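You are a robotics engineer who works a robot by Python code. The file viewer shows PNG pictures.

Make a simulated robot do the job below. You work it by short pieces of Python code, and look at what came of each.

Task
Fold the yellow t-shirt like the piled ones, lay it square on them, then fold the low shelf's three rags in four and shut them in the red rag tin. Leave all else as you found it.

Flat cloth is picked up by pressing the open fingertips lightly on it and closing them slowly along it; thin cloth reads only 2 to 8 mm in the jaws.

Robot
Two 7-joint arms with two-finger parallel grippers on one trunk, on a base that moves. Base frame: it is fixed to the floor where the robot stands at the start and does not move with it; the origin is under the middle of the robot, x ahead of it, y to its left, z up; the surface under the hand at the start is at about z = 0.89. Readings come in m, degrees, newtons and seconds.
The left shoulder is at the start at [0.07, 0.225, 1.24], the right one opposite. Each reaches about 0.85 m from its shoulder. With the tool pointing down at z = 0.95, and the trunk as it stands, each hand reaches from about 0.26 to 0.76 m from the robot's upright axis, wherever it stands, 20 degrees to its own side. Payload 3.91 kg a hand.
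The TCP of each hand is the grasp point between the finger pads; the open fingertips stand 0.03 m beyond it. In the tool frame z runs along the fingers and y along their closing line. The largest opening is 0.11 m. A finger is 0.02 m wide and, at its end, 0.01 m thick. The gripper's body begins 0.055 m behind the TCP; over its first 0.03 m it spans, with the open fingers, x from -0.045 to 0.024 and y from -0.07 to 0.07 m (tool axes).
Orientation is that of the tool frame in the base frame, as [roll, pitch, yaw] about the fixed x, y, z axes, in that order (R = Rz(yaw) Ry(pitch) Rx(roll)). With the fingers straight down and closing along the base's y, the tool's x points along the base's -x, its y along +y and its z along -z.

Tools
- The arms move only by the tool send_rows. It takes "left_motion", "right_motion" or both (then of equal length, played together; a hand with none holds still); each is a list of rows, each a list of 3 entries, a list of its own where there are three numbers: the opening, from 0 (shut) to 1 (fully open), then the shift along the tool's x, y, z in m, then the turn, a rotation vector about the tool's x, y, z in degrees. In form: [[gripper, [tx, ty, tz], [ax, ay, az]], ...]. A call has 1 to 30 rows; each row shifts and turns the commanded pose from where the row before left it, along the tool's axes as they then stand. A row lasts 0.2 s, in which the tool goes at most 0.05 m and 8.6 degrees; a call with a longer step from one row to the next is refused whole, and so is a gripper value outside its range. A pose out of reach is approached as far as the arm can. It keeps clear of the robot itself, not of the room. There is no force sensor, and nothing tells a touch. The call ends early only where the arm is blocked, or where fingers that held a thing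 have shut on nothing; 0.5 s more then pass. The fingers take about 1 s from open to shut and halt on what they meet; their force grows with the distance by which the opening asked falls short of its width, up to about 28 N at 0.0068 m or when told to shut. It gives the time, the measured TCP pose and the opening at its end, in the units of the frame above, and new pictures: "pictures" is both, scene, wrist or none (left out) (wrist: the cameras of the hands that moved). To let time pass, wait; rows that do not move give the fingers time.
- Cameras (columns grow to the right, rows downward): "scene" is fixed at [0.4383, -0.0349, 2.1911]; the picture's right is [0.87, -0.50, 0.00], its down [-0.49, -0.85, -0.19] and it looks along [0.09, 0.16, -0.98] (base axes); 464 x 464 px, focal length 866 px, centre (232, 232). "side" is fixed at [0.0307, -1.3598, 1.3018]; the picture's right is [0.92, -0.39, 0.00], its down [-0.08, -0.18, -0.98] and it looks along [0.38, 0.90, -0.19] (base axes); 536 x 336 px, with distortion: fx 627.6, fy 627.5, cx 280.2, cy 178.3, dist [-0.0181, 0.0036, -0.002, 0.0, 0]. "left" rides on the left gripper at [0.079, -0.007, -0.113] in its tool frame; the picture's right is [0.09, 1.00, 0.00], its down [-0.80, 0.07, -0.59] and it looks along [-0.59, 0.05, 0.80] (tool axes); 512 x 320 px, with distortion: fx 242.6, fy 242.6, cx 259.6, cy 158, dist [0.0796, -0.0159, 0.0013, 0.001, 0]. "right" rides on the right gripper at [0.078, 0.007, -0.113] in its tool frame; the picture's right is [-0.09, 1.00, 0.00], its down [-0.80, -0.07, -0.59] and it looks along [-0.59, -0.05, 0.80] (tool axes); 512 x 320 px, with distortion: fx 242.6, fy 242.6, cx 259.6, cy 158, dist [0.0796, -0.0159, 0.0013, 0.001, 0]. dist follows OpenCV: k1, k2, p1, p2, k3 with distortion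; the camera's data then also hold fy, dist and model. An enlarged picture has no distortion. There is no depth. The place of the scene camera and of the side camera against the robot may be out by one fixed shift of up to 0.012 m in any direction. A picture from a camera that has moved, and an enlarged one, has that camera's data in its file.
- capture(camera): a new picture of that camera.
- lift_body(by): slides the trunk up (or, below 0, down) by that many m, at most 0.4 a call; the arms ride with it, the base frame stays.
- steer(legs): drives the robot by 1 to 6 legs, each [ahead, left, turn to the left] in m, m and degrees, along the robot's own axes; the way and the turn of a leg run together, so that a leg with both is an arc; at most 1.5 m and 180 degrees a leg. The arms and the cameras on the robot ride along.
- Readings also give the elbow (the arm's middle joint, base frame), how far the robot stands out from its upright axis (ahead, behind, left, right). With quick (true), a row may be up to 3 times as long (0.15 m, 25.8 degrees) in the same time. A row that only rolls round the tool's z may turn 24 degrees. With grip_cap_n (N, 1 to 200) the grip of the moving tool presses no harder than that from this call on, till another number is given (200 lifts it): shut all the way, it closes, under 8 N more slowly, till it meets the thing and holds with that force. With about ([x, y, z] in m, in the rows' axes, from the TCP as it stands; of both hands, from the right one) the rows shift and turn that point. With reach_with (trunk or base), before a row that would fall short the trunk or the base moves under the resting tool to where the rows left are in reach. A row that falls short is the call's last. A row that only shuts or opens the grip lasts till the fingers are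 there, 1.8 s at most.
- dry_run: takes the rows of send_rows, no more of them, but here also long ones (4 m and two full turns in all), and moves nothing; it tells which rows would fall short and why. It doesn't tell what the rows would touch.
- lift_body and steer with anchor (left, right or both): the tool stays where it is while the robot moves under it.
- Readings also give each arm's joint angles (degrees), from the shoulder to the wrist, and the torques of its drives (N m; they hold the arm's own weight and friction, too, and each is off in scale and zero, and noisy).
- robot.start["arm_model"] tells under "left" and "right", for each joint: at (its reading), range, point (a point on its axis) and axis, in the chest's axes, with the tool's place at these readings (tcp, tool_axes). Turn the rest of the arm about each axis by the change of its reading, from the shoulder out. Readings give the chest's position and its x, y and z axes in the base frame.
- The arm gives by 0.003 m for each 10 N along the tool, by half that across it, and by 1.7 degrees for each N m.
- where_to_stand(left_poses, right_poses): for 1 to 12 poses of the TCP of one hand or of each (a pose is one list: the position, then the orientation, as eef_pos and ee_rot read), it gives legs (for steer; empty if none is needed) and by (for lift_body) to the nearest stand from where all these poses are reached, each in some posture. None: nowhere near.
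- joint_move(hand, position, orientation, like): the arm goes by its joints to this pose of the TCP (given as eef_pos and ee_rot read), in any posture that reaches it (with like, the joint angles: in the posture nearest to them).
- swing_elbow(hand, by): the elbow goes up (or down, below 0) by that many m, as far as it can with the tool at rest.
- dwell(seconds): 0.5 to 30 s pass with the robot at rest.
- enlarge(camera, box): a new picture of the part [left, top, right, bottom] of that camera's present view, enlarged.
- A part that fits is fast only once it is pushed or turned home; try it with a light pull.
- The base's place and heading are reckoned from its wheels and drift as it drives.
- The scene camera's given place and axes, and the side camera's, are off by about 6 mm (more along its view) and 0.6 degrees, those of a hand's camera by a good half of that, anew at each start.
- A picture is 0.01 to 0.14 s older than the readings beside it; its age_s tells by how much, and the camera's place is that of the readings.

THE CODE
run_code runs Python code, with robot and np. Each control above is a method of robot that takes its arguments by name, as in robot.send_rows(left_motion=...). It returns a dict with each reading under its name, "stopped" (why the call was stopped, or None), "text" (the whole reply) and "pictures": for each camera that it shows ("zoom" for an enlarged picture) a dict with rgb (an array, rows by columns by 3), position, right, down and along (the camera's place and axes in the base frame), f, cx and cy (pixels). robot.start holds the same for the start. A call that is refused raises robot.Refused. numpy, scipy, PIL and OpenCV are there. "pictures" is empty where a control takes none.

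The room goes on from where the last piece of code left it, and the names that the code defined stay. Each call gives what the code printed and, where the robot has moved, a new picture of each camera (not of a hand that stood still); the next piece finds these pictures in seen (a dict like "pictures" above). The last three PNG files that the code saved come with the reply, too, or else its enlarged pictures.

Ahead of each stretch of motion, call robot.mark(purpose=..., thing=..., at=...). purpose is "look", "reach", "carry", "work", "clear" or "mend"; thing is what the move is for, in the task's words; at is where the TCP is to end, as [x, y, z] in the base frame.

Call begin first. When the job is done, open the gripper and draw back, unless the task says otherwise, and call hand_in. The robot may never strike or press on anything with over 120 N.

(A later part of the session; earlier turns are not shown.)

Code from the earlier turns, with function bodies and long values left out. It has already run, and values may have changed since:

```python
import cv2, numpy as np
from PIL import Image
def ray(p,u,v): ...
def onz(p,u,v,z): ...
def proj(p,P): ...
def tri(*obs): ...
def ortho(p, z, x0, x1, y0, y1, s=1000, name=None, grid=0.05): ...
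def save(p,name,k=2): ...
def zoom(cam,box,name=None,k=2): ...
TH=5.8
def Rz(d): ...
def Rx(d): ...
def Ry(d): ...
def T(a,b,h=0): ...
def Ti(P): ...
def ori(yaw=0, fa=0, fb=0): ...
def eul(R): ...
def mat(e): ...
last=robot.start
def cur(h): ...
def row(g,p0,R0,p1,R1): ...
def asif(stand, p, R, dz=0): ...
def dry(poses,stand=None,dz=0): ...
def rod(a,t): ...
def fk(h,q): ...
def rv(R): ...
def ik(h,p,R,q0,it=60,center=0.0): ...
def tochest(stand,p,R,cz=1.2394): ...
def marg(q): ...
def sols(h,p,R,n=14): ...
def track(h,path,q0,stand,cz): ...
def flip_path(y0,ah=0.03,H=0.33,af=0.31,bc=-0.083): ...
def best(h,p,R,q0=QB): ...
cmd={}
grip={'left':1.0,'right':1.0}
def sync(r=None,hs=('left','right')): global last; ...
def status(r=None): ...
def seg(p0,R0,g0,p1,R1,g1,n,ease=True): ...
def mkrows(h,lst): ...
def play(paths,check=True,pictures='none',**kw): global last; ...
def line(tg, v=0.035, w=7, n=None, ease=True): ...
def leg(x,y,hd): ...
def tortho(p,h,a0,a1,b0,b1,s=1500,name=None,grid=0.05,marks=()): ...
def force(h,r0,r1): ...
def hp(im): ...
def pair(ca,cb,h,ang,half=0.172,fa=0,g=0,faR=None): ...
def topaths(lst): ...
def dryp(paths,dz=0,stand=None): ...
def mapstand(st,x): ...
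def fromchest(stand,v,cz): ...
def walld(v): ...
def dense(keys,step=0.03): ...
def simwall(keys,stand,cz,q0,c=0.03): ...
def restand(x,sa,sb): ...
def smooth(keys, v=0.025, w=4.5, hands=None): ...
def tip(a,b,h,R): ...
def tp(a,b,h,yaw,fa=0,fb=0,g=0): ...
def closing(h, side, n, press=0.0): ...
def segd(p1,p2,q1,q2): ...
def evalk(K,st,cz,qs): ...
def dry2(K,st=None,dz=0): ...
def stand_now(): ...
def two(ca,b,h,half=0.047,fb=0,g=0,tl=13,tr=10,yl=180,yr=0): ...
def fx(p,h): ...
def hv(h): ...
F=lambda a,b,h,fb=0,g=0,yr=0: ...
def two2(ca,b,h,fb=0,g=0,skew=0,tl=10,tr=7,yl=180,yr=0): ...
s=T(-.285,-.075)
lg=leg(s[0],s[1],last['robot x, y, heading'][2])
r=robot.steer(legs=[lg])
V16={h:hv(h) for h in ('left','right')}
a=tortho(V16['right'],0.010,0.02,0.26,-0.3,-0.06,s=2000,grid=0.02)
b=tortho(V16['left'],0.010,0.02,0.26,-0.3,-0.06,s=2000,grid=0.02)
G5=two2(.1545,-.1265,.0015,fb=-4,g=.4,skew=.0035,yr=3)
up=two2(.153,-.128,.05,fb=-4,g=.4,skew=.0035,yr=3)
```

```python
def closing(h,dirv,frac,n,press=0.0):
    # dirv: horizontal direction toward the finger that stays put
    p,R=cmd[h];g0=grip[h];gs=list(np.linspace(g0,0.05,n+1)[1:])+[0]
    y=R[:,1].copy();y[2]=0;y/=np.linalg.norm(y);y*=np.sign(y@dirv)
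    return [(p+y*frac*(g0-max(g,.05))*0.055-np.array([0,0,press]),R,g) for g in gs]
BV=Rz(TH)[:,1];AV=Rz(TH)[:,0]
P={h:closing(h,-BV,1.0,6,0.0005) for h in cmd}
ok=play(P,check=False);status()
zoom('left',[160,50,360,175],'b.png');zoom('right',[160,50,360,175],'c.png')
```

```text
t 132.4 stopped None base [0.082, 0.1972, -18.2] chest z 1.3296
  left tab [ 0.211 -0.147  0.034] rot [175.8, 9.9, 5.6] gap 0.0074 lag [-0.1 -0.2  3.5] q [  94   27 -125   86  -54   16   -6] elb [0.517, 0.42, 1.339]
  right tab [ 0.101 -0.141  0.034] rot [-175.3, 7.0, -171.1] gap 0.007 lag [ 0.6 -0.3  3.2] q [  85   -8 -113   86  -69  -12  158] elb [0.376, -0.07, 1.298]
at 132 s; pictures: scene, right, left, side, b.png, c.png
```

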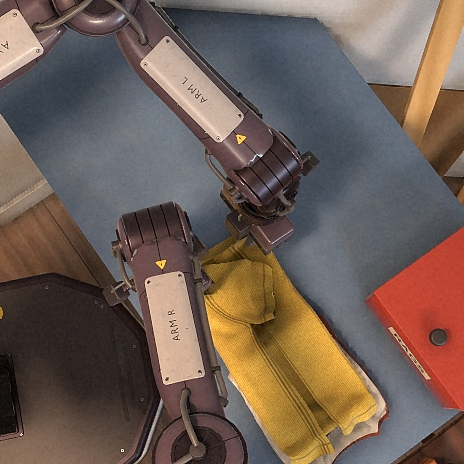

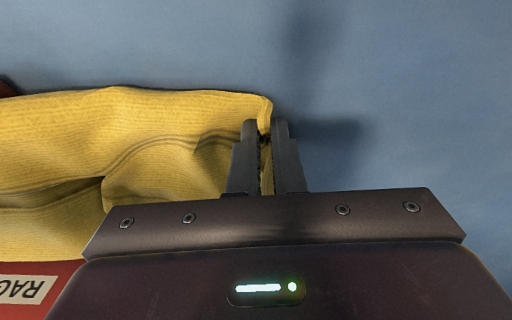

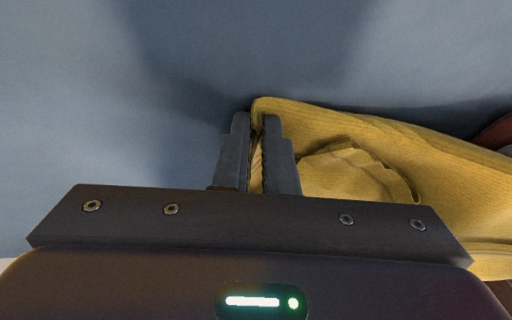

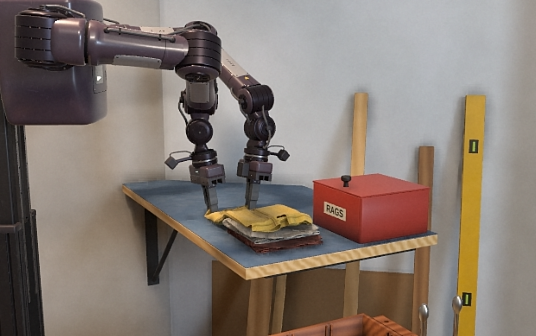

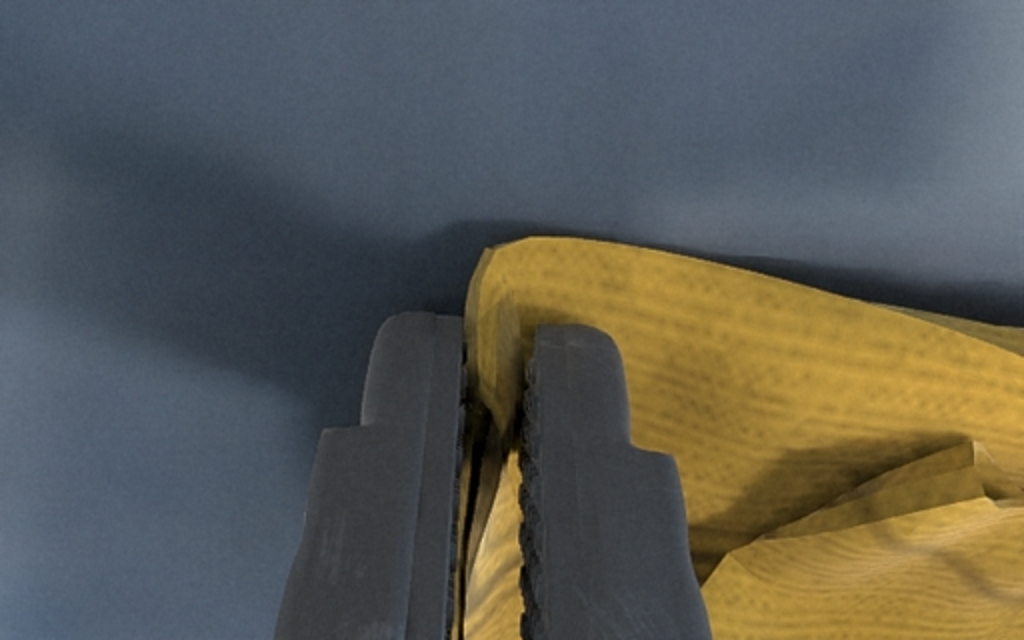

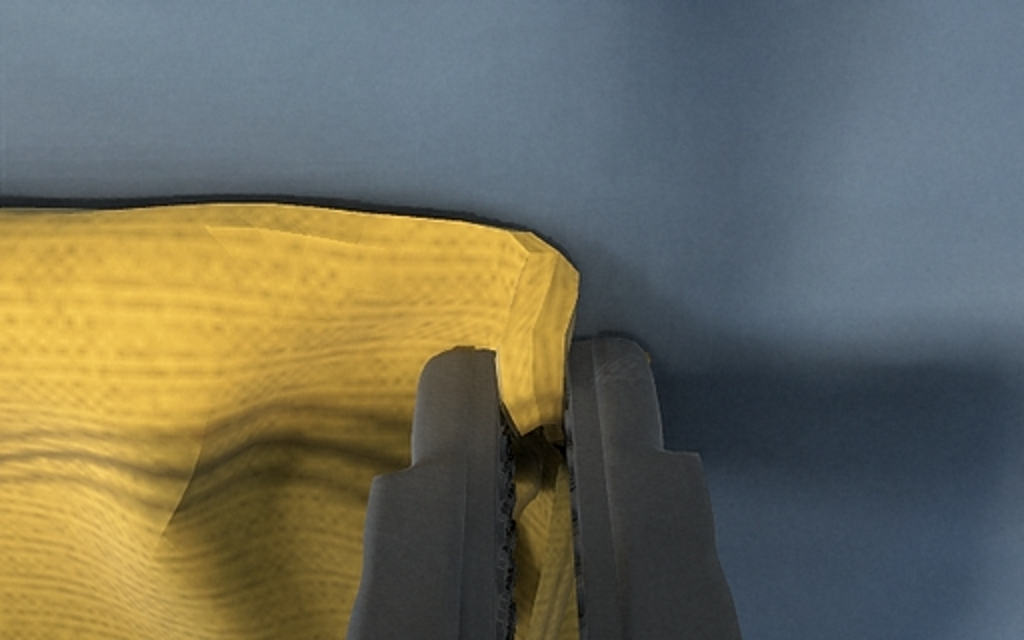

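```python
K=[two2(.153,-.150,.06,fb=-3,skew=.003,yr=3),two2(.150,-.168,.12,fb=-1,skew=.001,yr=3),two2(.147,-.195,.162,yr=3)]
robot.mark(purpose='work',thing='yellow t-shirt: fold the collar half onto the pile',at=[float(x) for x in two2(.138,-.445,.07,fb=15)['left'][0]])
ok=play(smooth(K,v=0.016,w=5));status()
zoom('side',[170,110,340,270],'a.png')
if ok:
    s=T(-.278,-.208);lg=leg(s[0],s[1],TH-31);print(lg)
    r=robot.steer(legs=[lg]);sync(r);status()
    zoom('side',[170,110,340,270],'c.png')
```

```text
t 136.1 stopped None base [0.082, 0.1972, -18.2] chest z 1.3305
  left tab [ 0.203 -0.195  0.192] rot [-179.7, 10.1, 5.9] gap 0.0059 lag [-1.  -0.4  0.6] q [ 110   20 -117   87  -72   30   -1] elb [0.505, 0.39, 1.421]
  right tab [ 0.092 -0.196  0.192] rot [-179.8, 7.3, -171.2] gap 0.0059 lag [ 0.  -1.3  0.3] q [ 107    9 -103  108  -73    5  162] elb [0.344, -0.153, 1.414]
[0.06978698249569153, -0.11463121988147221, -7.0]
t 138.0 stopped None base [0.1071, 0.0672, -24.8] chest z 1.3304
  left tab [ 0.194 -0.393  0.192] rot [-179.9, 10.1, -1.2] gap 0.0059 lag [0. 0. 0.] q [ 110   20 -117   87  -72   29   -1] elb [0.549, 0.201, 1.421]
  right tab [ 0.083 -0.381  0.192] rot [-179.9, 7.1, -178.3] gap 0.0059 lag [0. 0. 0.] q [ 107    9 -103  108  -73    6  162] elb [0.322, -0.318, 1.413]
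at 138 s; pictures: scene, right, left, side, a.png, c.png
```

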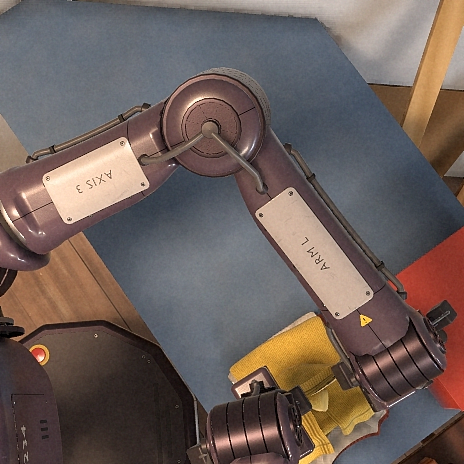

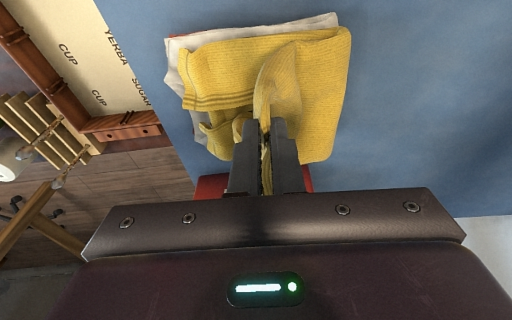

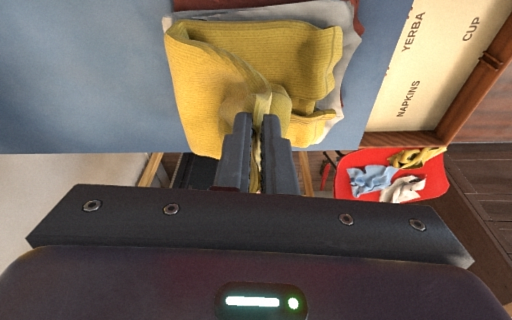

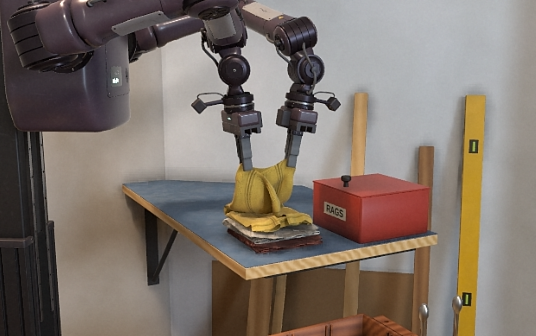

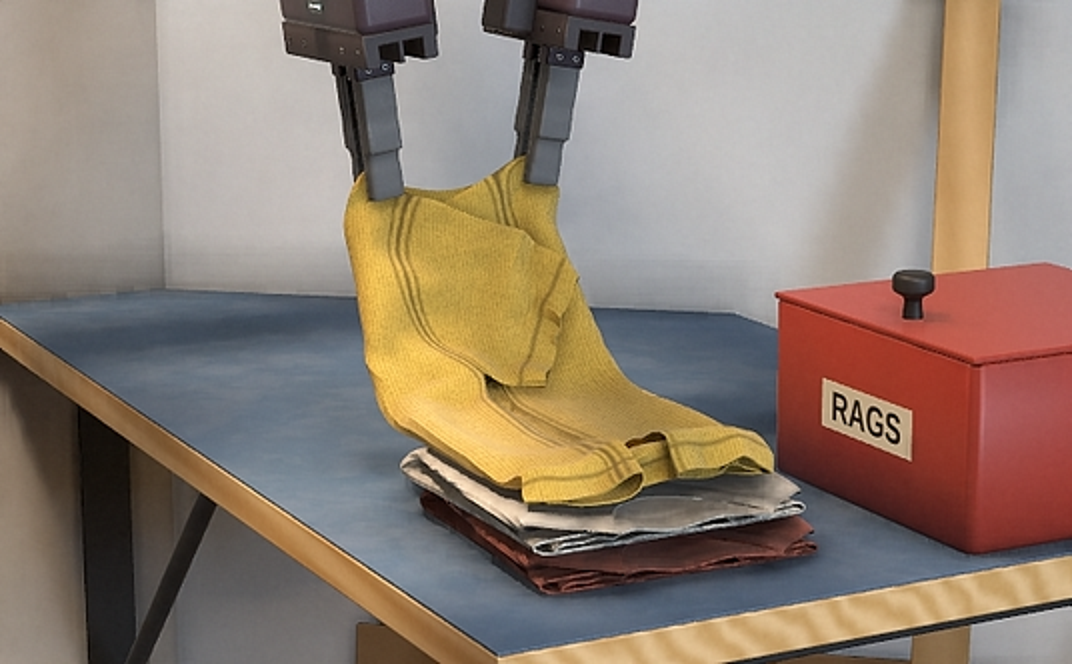

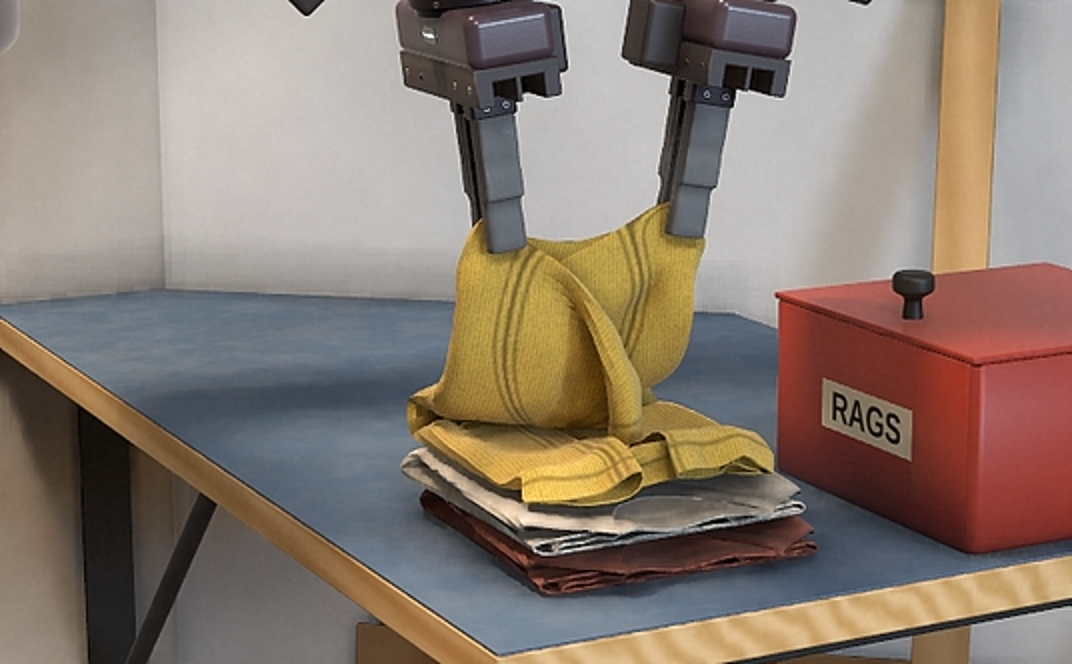

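```python
zoom('left',[150,0,370,165],'a.png');zoom('right',[150,10,370,170],'b.png');zoom('side',[215,155,320,235],'c.png')
V17={h:hv(h) for h in ('left','right')}
```

```text
at 139 s; pictures: a.png, b.png, c.png
```

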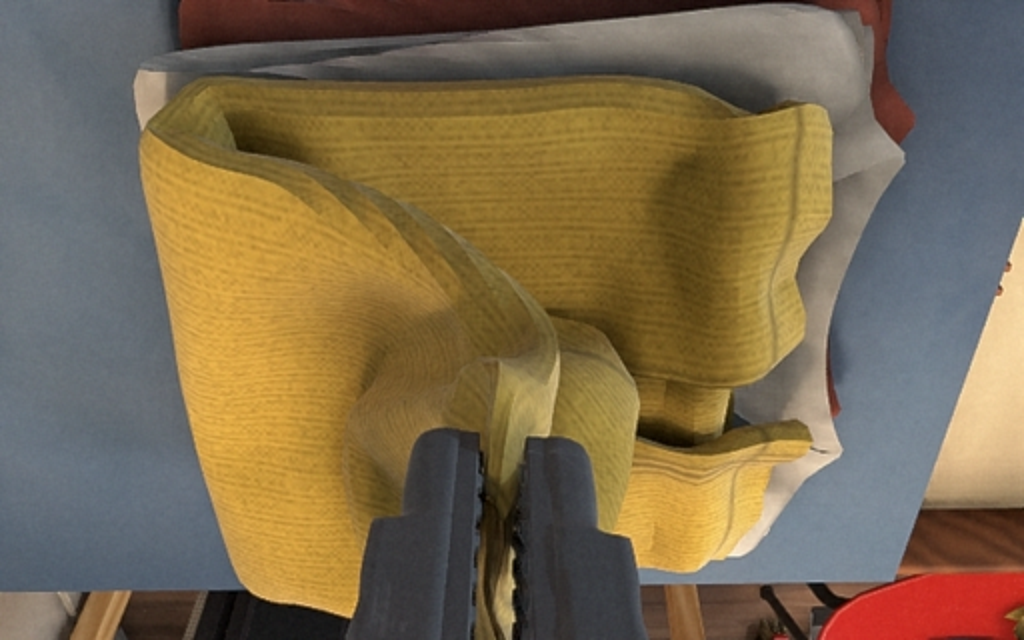

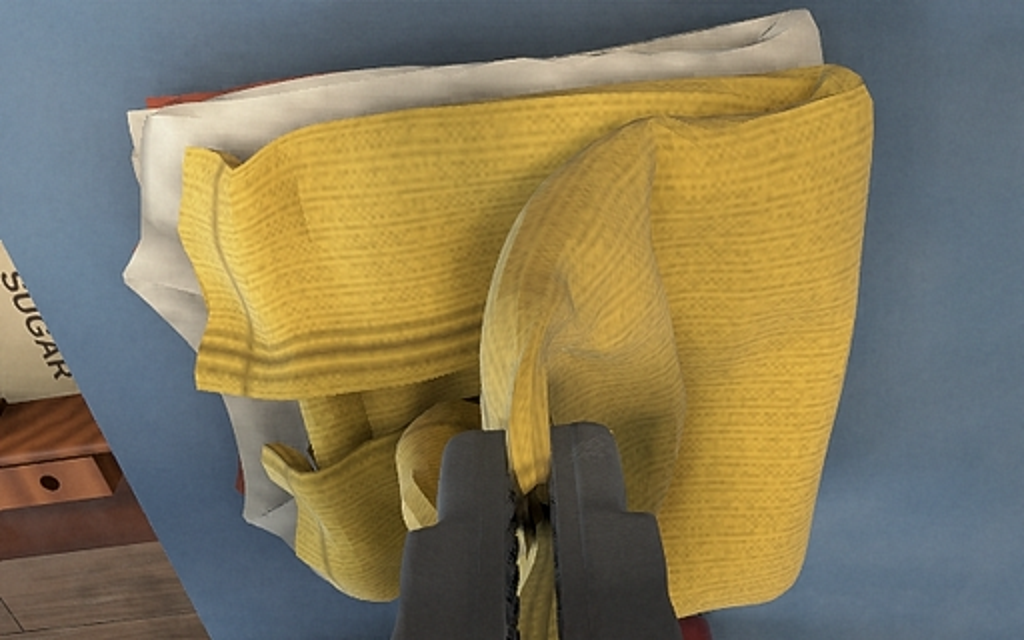

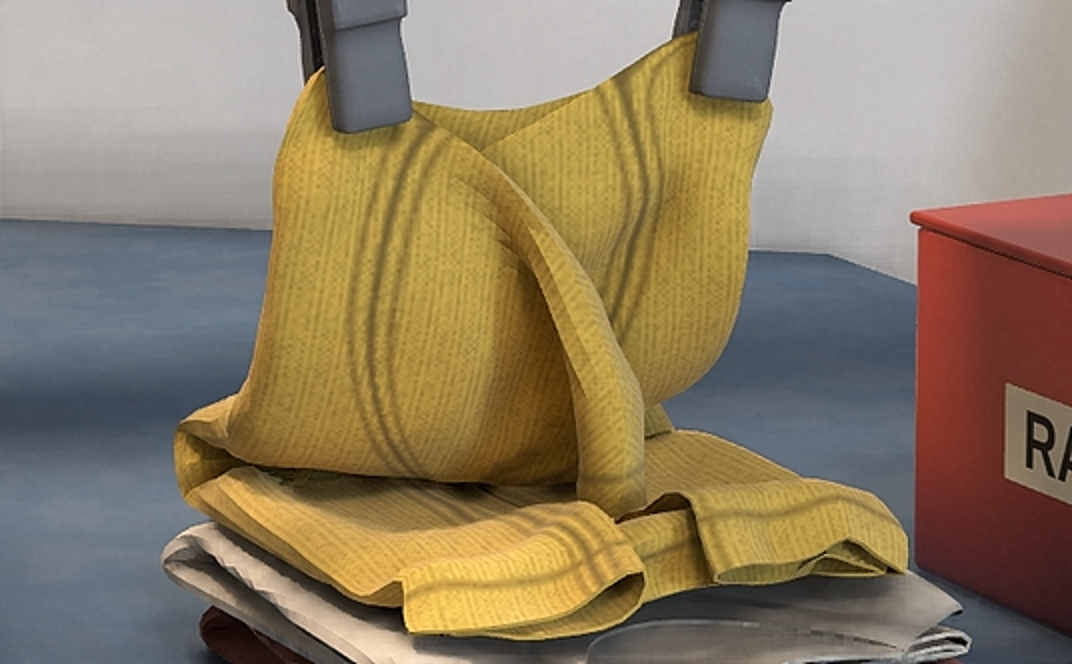

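```python
K=[two2(.128,-.412,.166,fb=3,yr=1,yl=178),two2(.120,-.436,.140,fb=7,yr=3)]
ok=play(smooth(K,v=0.010,w=3));status()
zoom('left',[150,0,370,165],'a.png');zoom('side',[215,155,330,240],'c.png')
```

```text
t 141.5 stopped None base [0.107, 0.0674, -24.8] chest z 1.3305
  left tab [ 0.176 -0.439  0.17 ] rot [-173.2, 9.7, 5.5] gap 0.0059 lag [-0.5  0.5  0.2] q [ 108    5 -121   74  -72   35    6] elb [0.531, 0.124, 1.412]
  right tab [ 0.065 -0.438  0.17 ] rot [173.4, 7.3, -171.1] gap 0.0059 lag [0.4 1.4 0.6] q [ 104   26 -107  113  -66    5  143] elb [0.273, -0.387, 1.391]
at 142 s; pictures: scene, right, left, side, a.png, c.png
```

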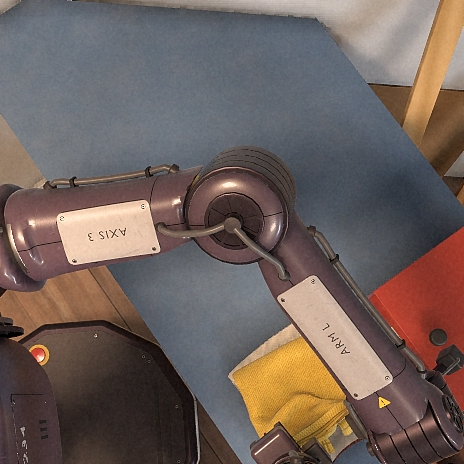

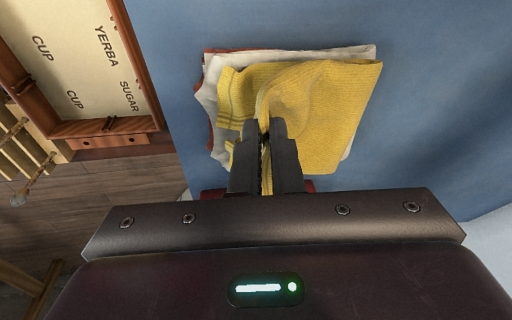

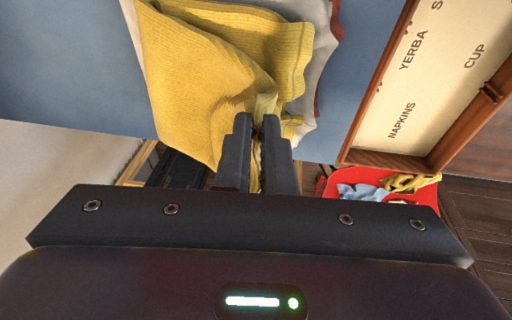

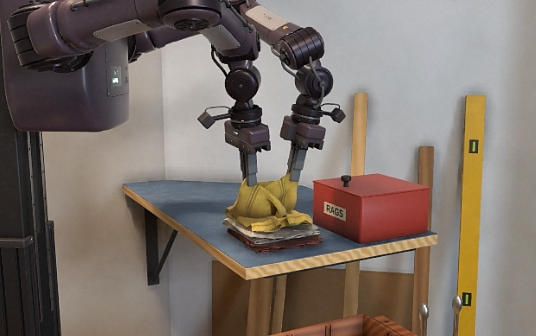

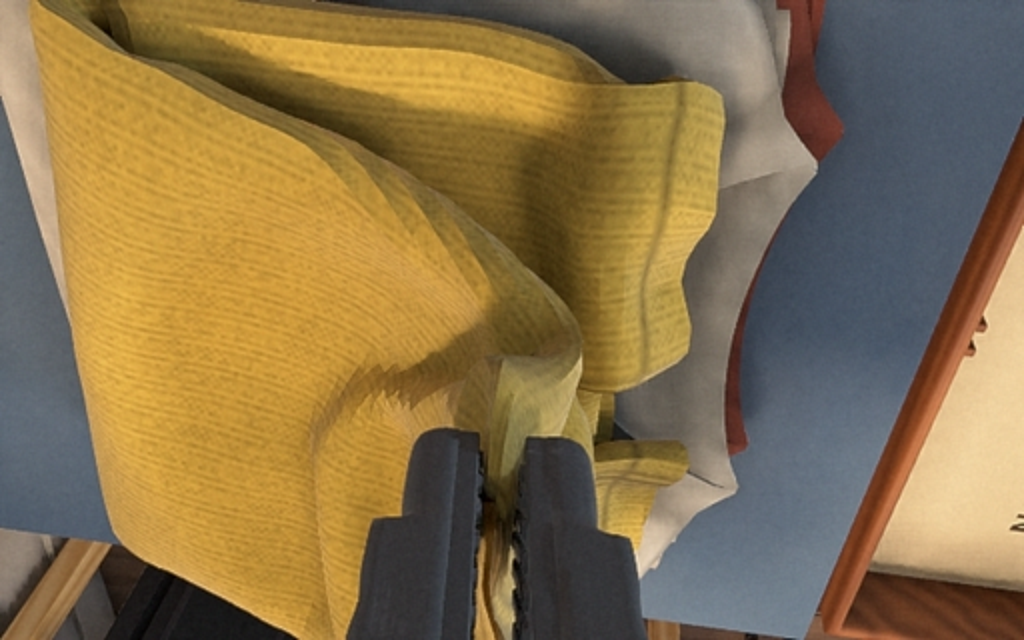

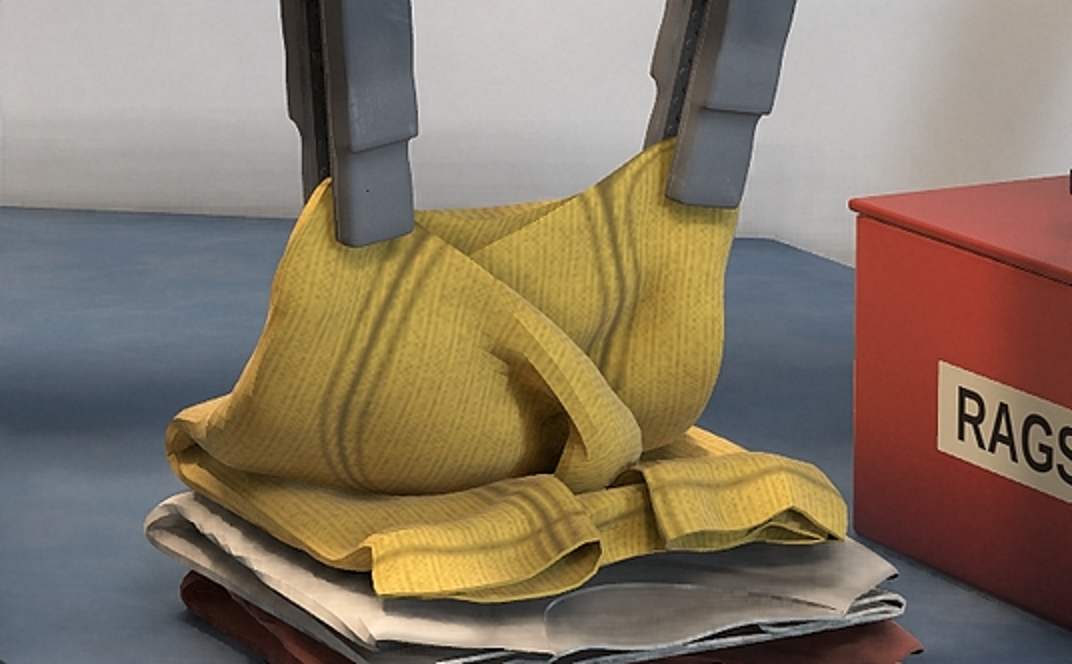

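```python
K=[two2(.124,-.447,.108,fb=11,yr=3),two2(.137,-.447,.070,fb=14,yr=3)]
ok=play(smooth(K,v=0.010,w=3));status()
zoom('side',[215,155,330,255],'c.png')
V18={h:hv(h) for h in ('left','right')}
zz=zoom('scene',[210,290,400,464])
tortho(zz,0.055,0.02,0.26,-0.52,-0.25,s=2400,grid=0.02,name='a.png')
```

```text
t 145.8 stopped None base [0.107, 0.0674, -24.8] chest z 1.3303
  left tab [ 0.194 -0.454  0.099] rot [-166.2, 9.7, 5.8] gap 0.0059 lag [-0.1  0.2 -0.1] q [  97  -10 -134   51  -73   43   -3] elb [0.501, 0.053, 1.355]
  right tab [ 0.082 -0.453  0.1  ] rot [166.5, 7.9, -171.3] gap 0.0059 lag [-0.   1.3  1. ] q [  94   28 -112  104  -55    4  132] elb [0.269, -0.399, 1.345]
at 146 s; pictures: scene, right, left, side, c.png, a.png
```

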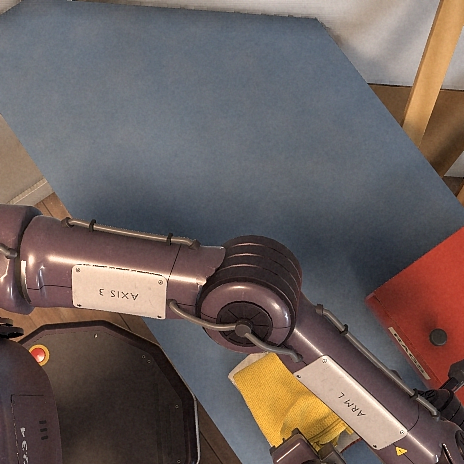

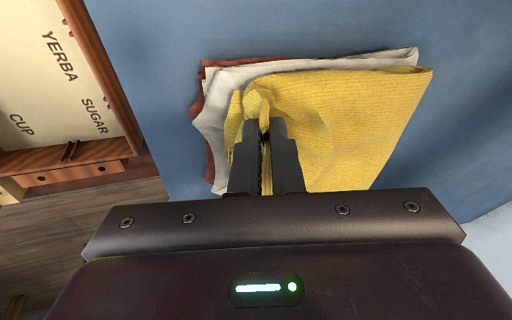

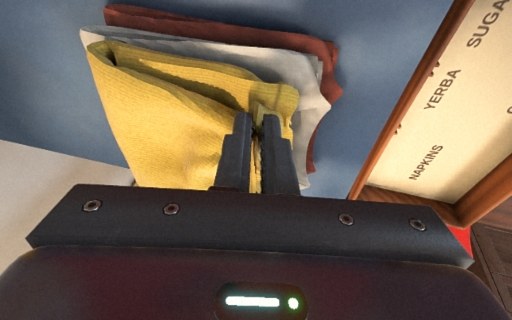

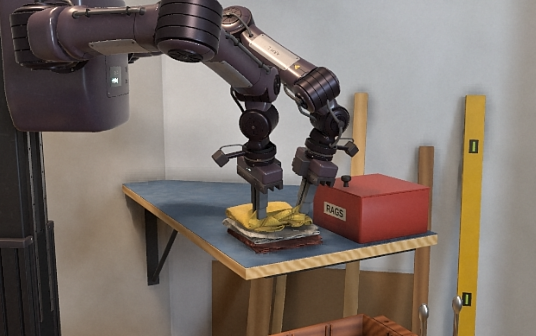

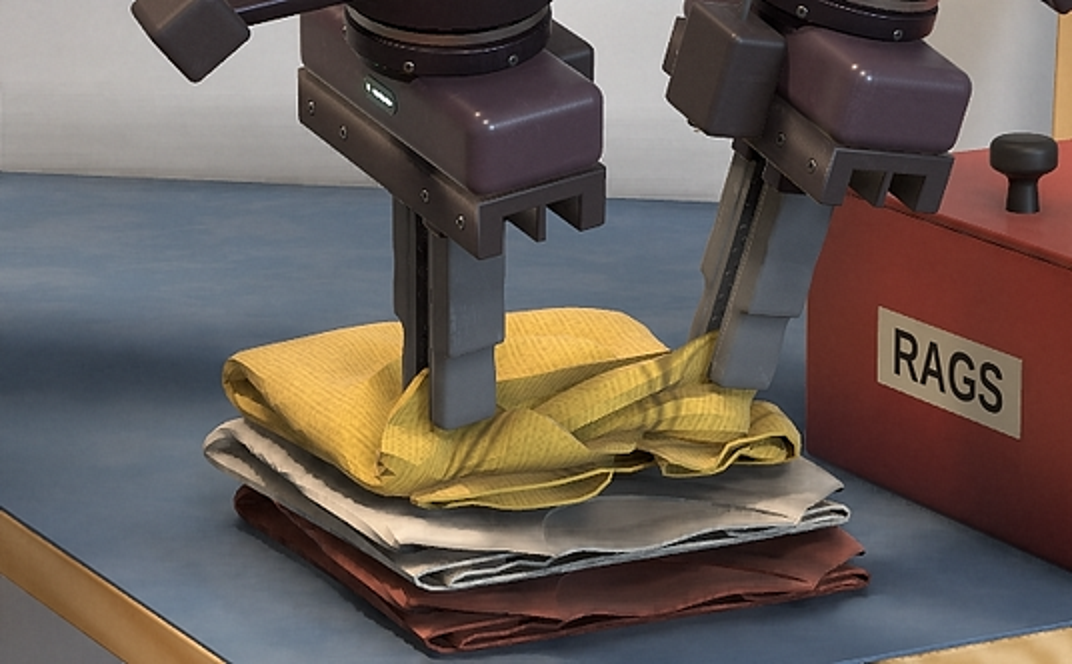

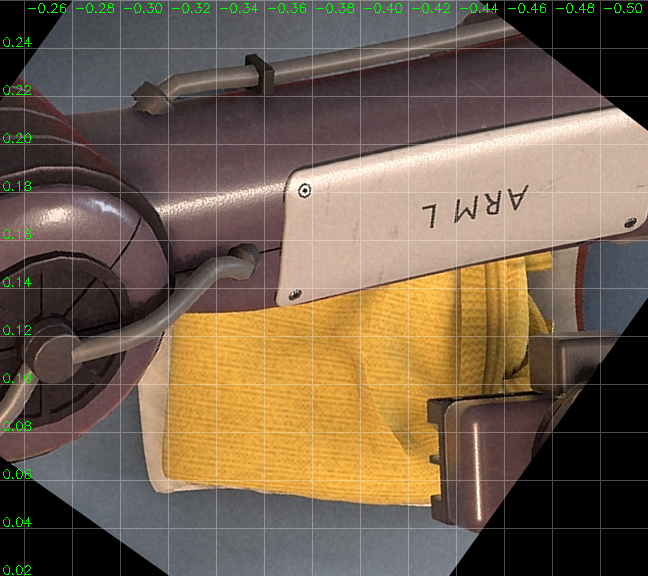

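```python
K=[two2(.137,-.456,.072,fb=11,yr=3,g=.22),two2(.137,-.468,.076,fb=7,yr=3,g=.42),two2(.137,-.490,.076,fb=2,yr=3,g=.45)]
P={h:seg(*cmd[h],0,*K[0][h],2,False)+seg(*K[0][h],*K[1][h],2,False)+seg(*K[1][h],*K[2][h],4,False) for h in cmd}
ok=play(P);status()
zoom('side',[215,155,330,255],'c.png')
```

```text
t 148.1 stopped None base [0.107, 0.0674, -24.8] chest z 1.3322
  left tab [ 0.194 -0.49   0.105] rot [-178.1, 10.1, 5.7] gap 0.0495 lag [ 0.6  1.3 -0.4] q [  97   -3 -124   56  -66   34    2] elb [0.521, 0.082, 1.358]
  right tab [ 0.082 -0.489  0.107] rot [178.3, 6.9, -171.1] gap 0.0491 lag [-0.2  1.6  0.8] q [  99   25 -114  104  -62   -1  135] elb [0.279, -0.387, 1.367]
at 148 s; pictures: scene, right, left, side, c.png
```

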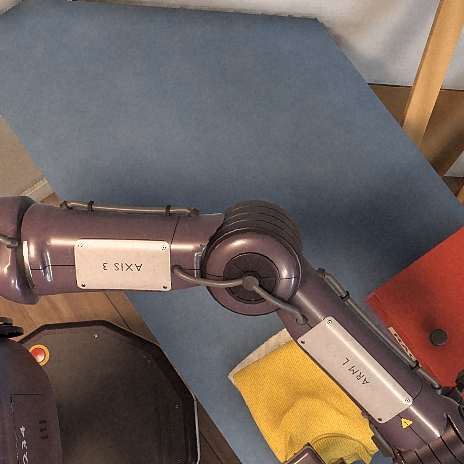

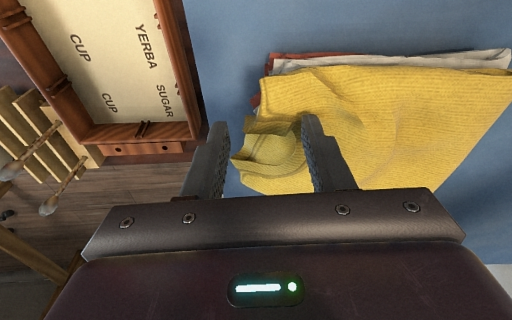

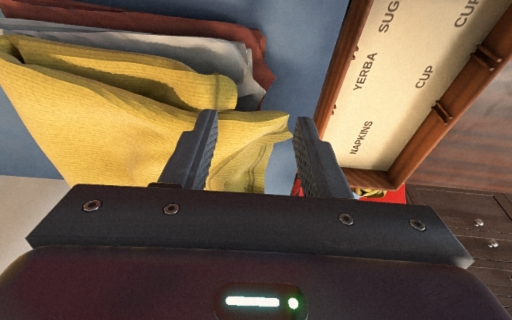

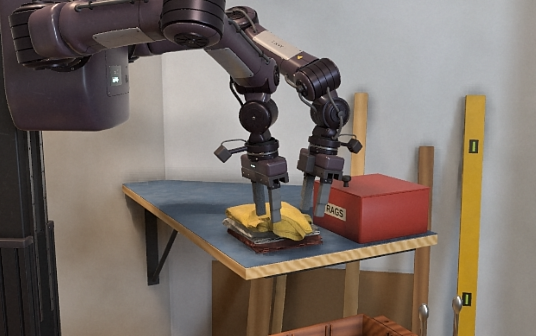

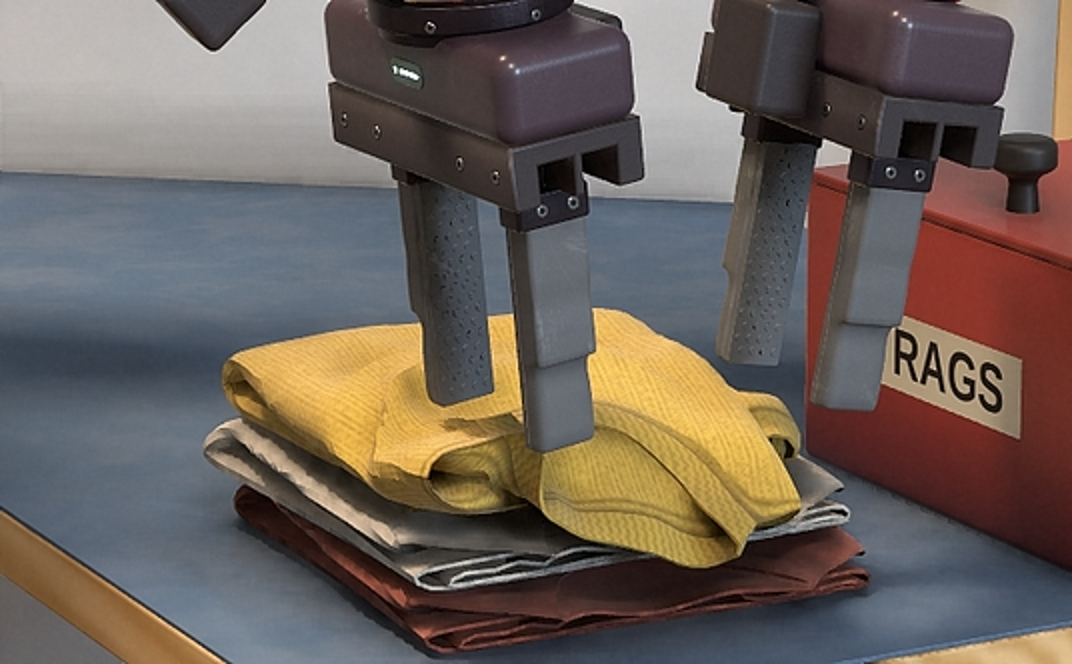

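```python
robot.mark(purpose='clear',thing='yellow t-shirt',at=[float(x) for x in T(.22,-.2,.22)])
K=[two2(.137,-.488,.115,yr=3,g=.45),
   {'left':tp(.215,-.36,.18,180,-4,0,.45),'right':tp(.075,-.47,.17,12,4,0,.45)},
   {'left':tp(.215,-.16,.20,175,0,0,.45),'right':tp(.06,-.44,.19,20,0,0,.45)}]
ok=play(smooth(K,v=0.028,w=5));status()
zoom('side',[215,175,330,255],'c.png')
V19={h:hv(h) for h in ('left','right')}
zz=zoom('scene',[210,290,400,464])
a=tortho(zz,0.055,0.02,0.26,-0.54,-0.27,s=1900,grid=0.02);b=tortho(V19['right'],0.055,0.02,0.26,-0.54,-0.27,s=1900,grid=0.02)
Image.fromarray(np.hstack([a,b])).save('a.png')
```

```text
t 152.5 stopped None base [0.107, 0.0674, -24.8] chest z 1.3303
  left tab [ 0.215 -0.159  0.23 ] rot [180.0, 0.2, 0.7] gap 0.0495 lag [-0.1  0.6 -0.3] q [ 133   65 -128  122  -82   15  -12] elb [0.478, 0.43, 1.417]
  right tab [ 0.06  -0.438  0.22 ] rot [-179.9, -0.1, -154.2] gap 0.0491 lag [-0.1  1.7  0.1] q [ 118   17 -111  110  -69   21  132] elb [0.282, -0.343, 1.462]
at 153 s; pictures: scene, right, left, side, c.png, a.png
```

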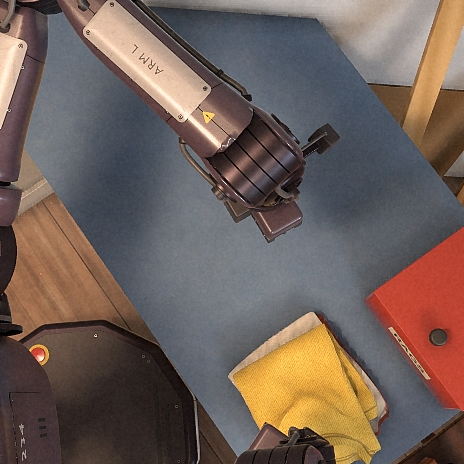

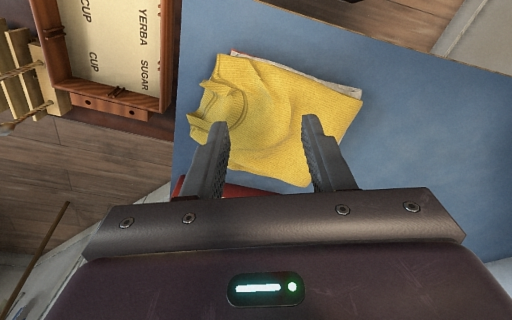

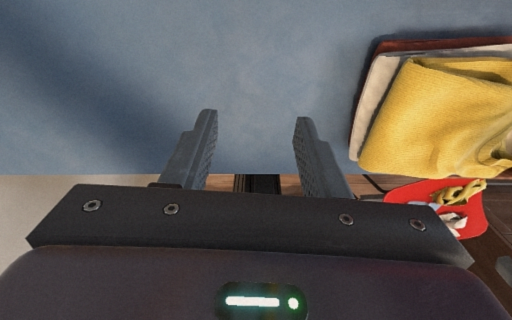

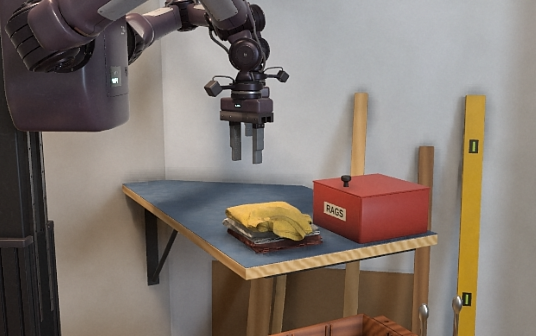

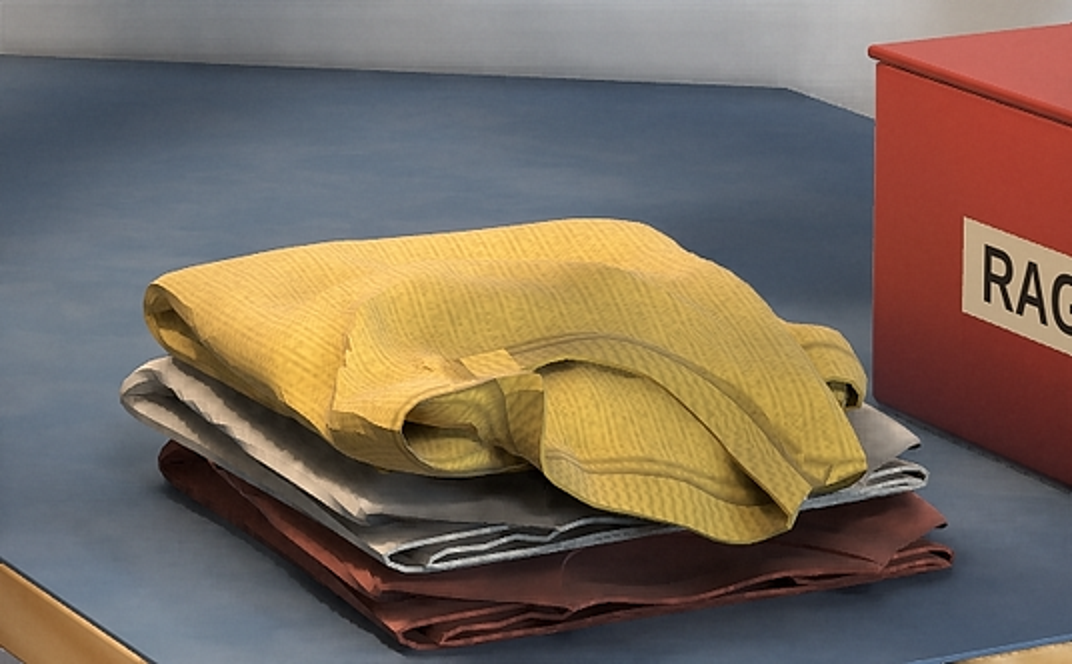

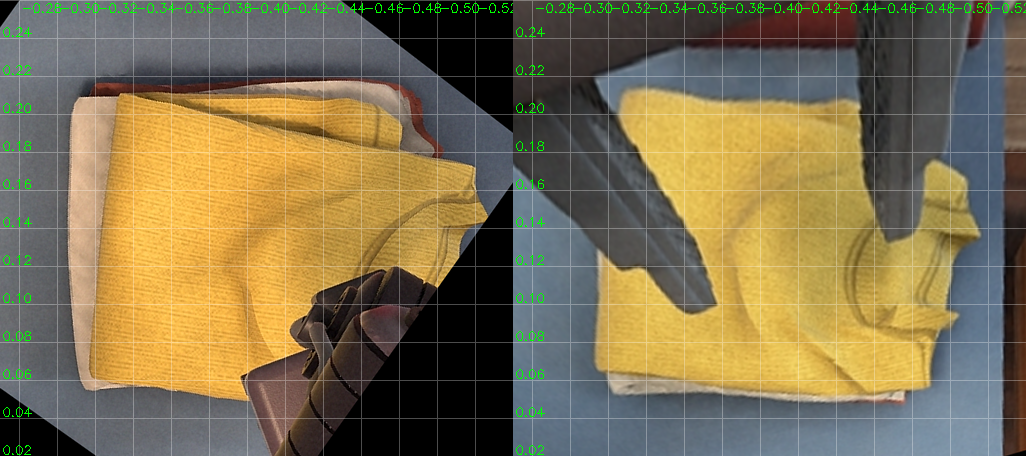

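```python
zs=zoom('side',[215,175,330,255])
zr=fx(zoom('right',[180,45,370,195],'a.png'),'right');zl=fx(zoom('left',[345,30,512,190],'b.png'),'left')
zc=zoom('scene',[225,305,395,464],'c.png')
# side camera: height of points at assumed table places
def sideh(u,v,b):
    o,d=ray(zs,u/2,v/2);o=Ti(o);d=Rz(-TH)@d;return (o+d*(b-o[1])/d[1]).round(3)
for nm,u,v,b in [('pile near-left',122,390,-.312),('loop top near',165,277,-.325),('hump',540,263,-.41),('neck top',580,335,-.455),('far shoulder',865,470,-.515),('far collar tip',795,525,-.525),('near shoulder',410,400,-.487),('pile hem near',400,568,-.485)]:print(nm,sideh(u,v,b))
```

```text
pile near-left [ 0.07  -0.312  0.029]
loop top near [ 0.078 -0.325  0.063]
hump [ 0.151 -0.41   0.077]
neck top [ 0.139 -0.455  0.069]
far shoulder [ 0.19  -0.515  0.04 ]
far collar tip [ 0.163 -0.525  0.032]
near shoulder [ 0.073 -0.487  0.067]
pile hem near [ 0.071 -0.485  0.023]
at 153 s; pictures: a.png, b.png, c.png
```

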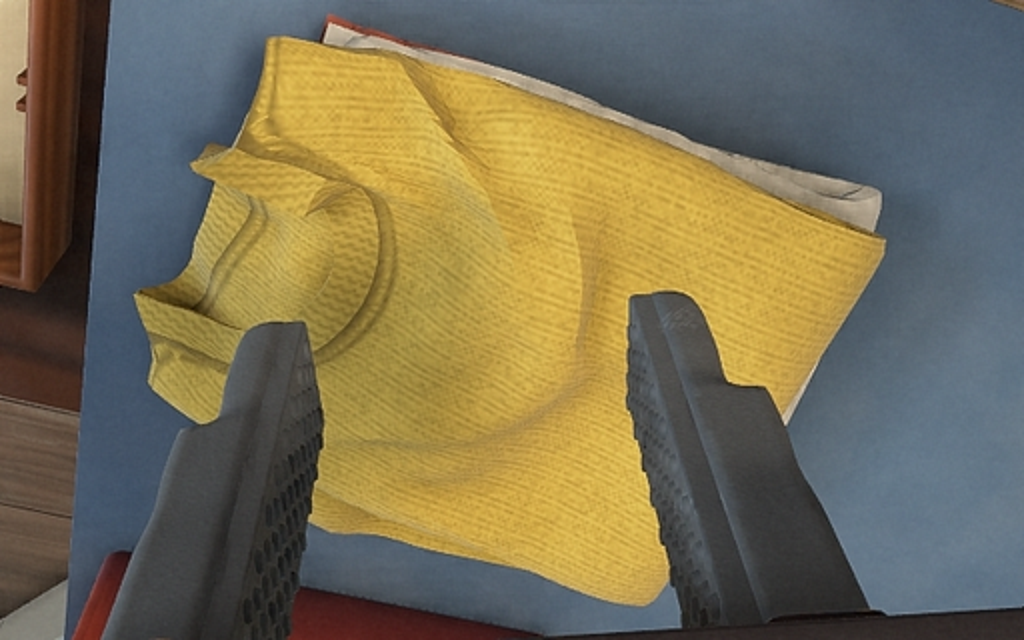

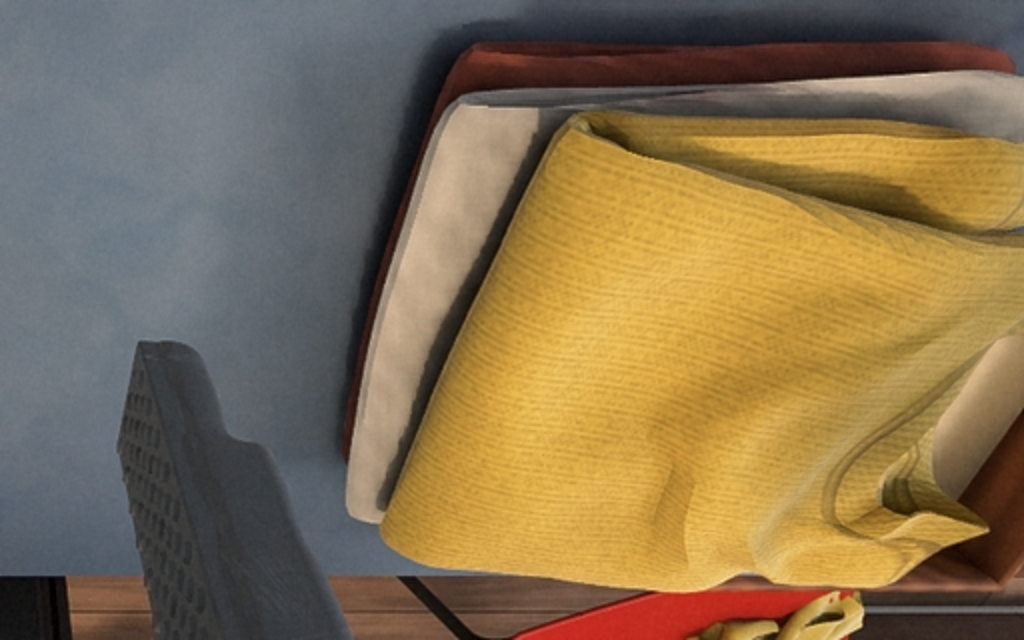

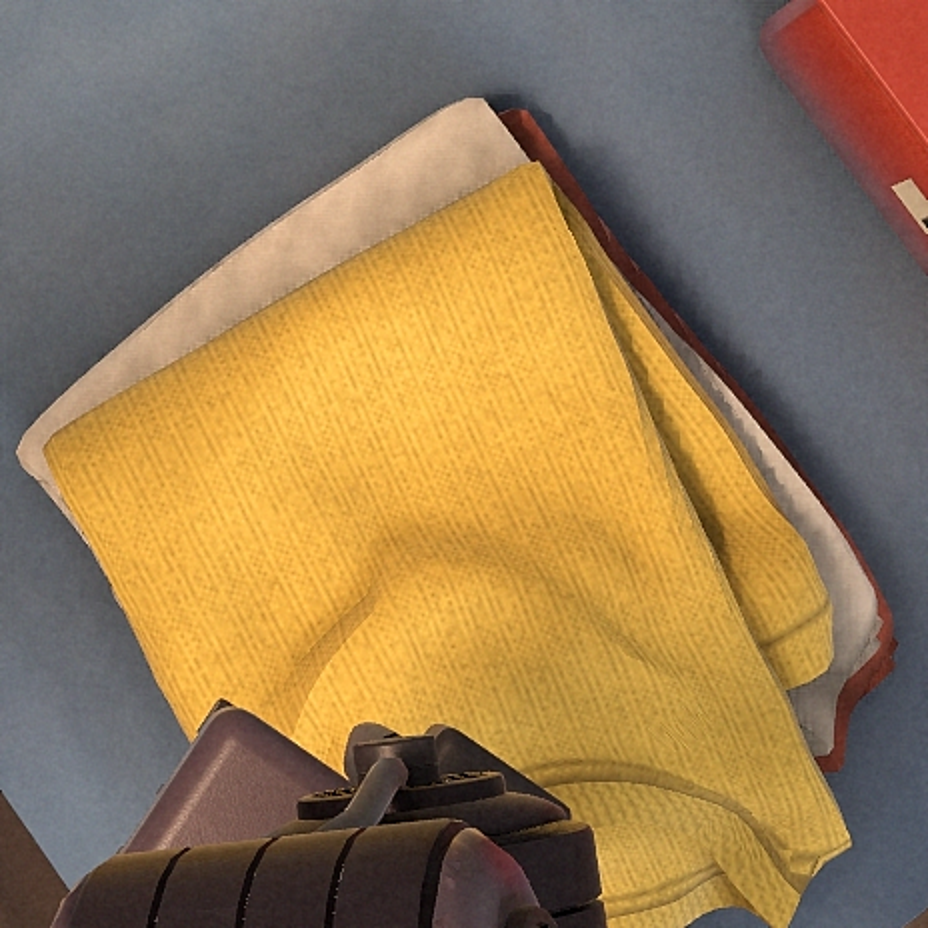

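```python
sync();r_free=last
robot.mark(purpose='mend',thing='yellow t-shirt: square the top half',at=[float(x) for x in tp(.193,-.373,.055,0)[0]])
K=[{'right':tp(.165,-.415,.11,-6,0,0,.78)},{'right':tp(.174,-.4125,.056,-12,0,0,.78)}]
ok=play(smooth(K,v=0.02,w=5));status();print(force('right',r_free,last))
zoom('side',[215,165,330,250],'c.png')
```

```text
t 155.7 stopped None base [0.107, 0.0674, -24.8] chest z 1.3296
  left tab [ 0.215 -0.16   0.23 ] rot [180.0, 0.2, 0.7] gap 0.0495 lag [0.3 0.  0. ] q [ 133   65 -128  122  -82   15  -11] elb [0.478, 0.429, 1.417]
  right tab [ 0.174 -0.412  0.086] rot [-179.9, 0.0, 173.9] gap 0.0823 lag [ 0.3  0.9 -0.2] q [  97   -5 -119   72  -63   16  150] elb [0.361, -0.255, 1.358]
[ 1.4  0.8 -5.3]
at 156 s; pictures: scene, right, side, c.png
```

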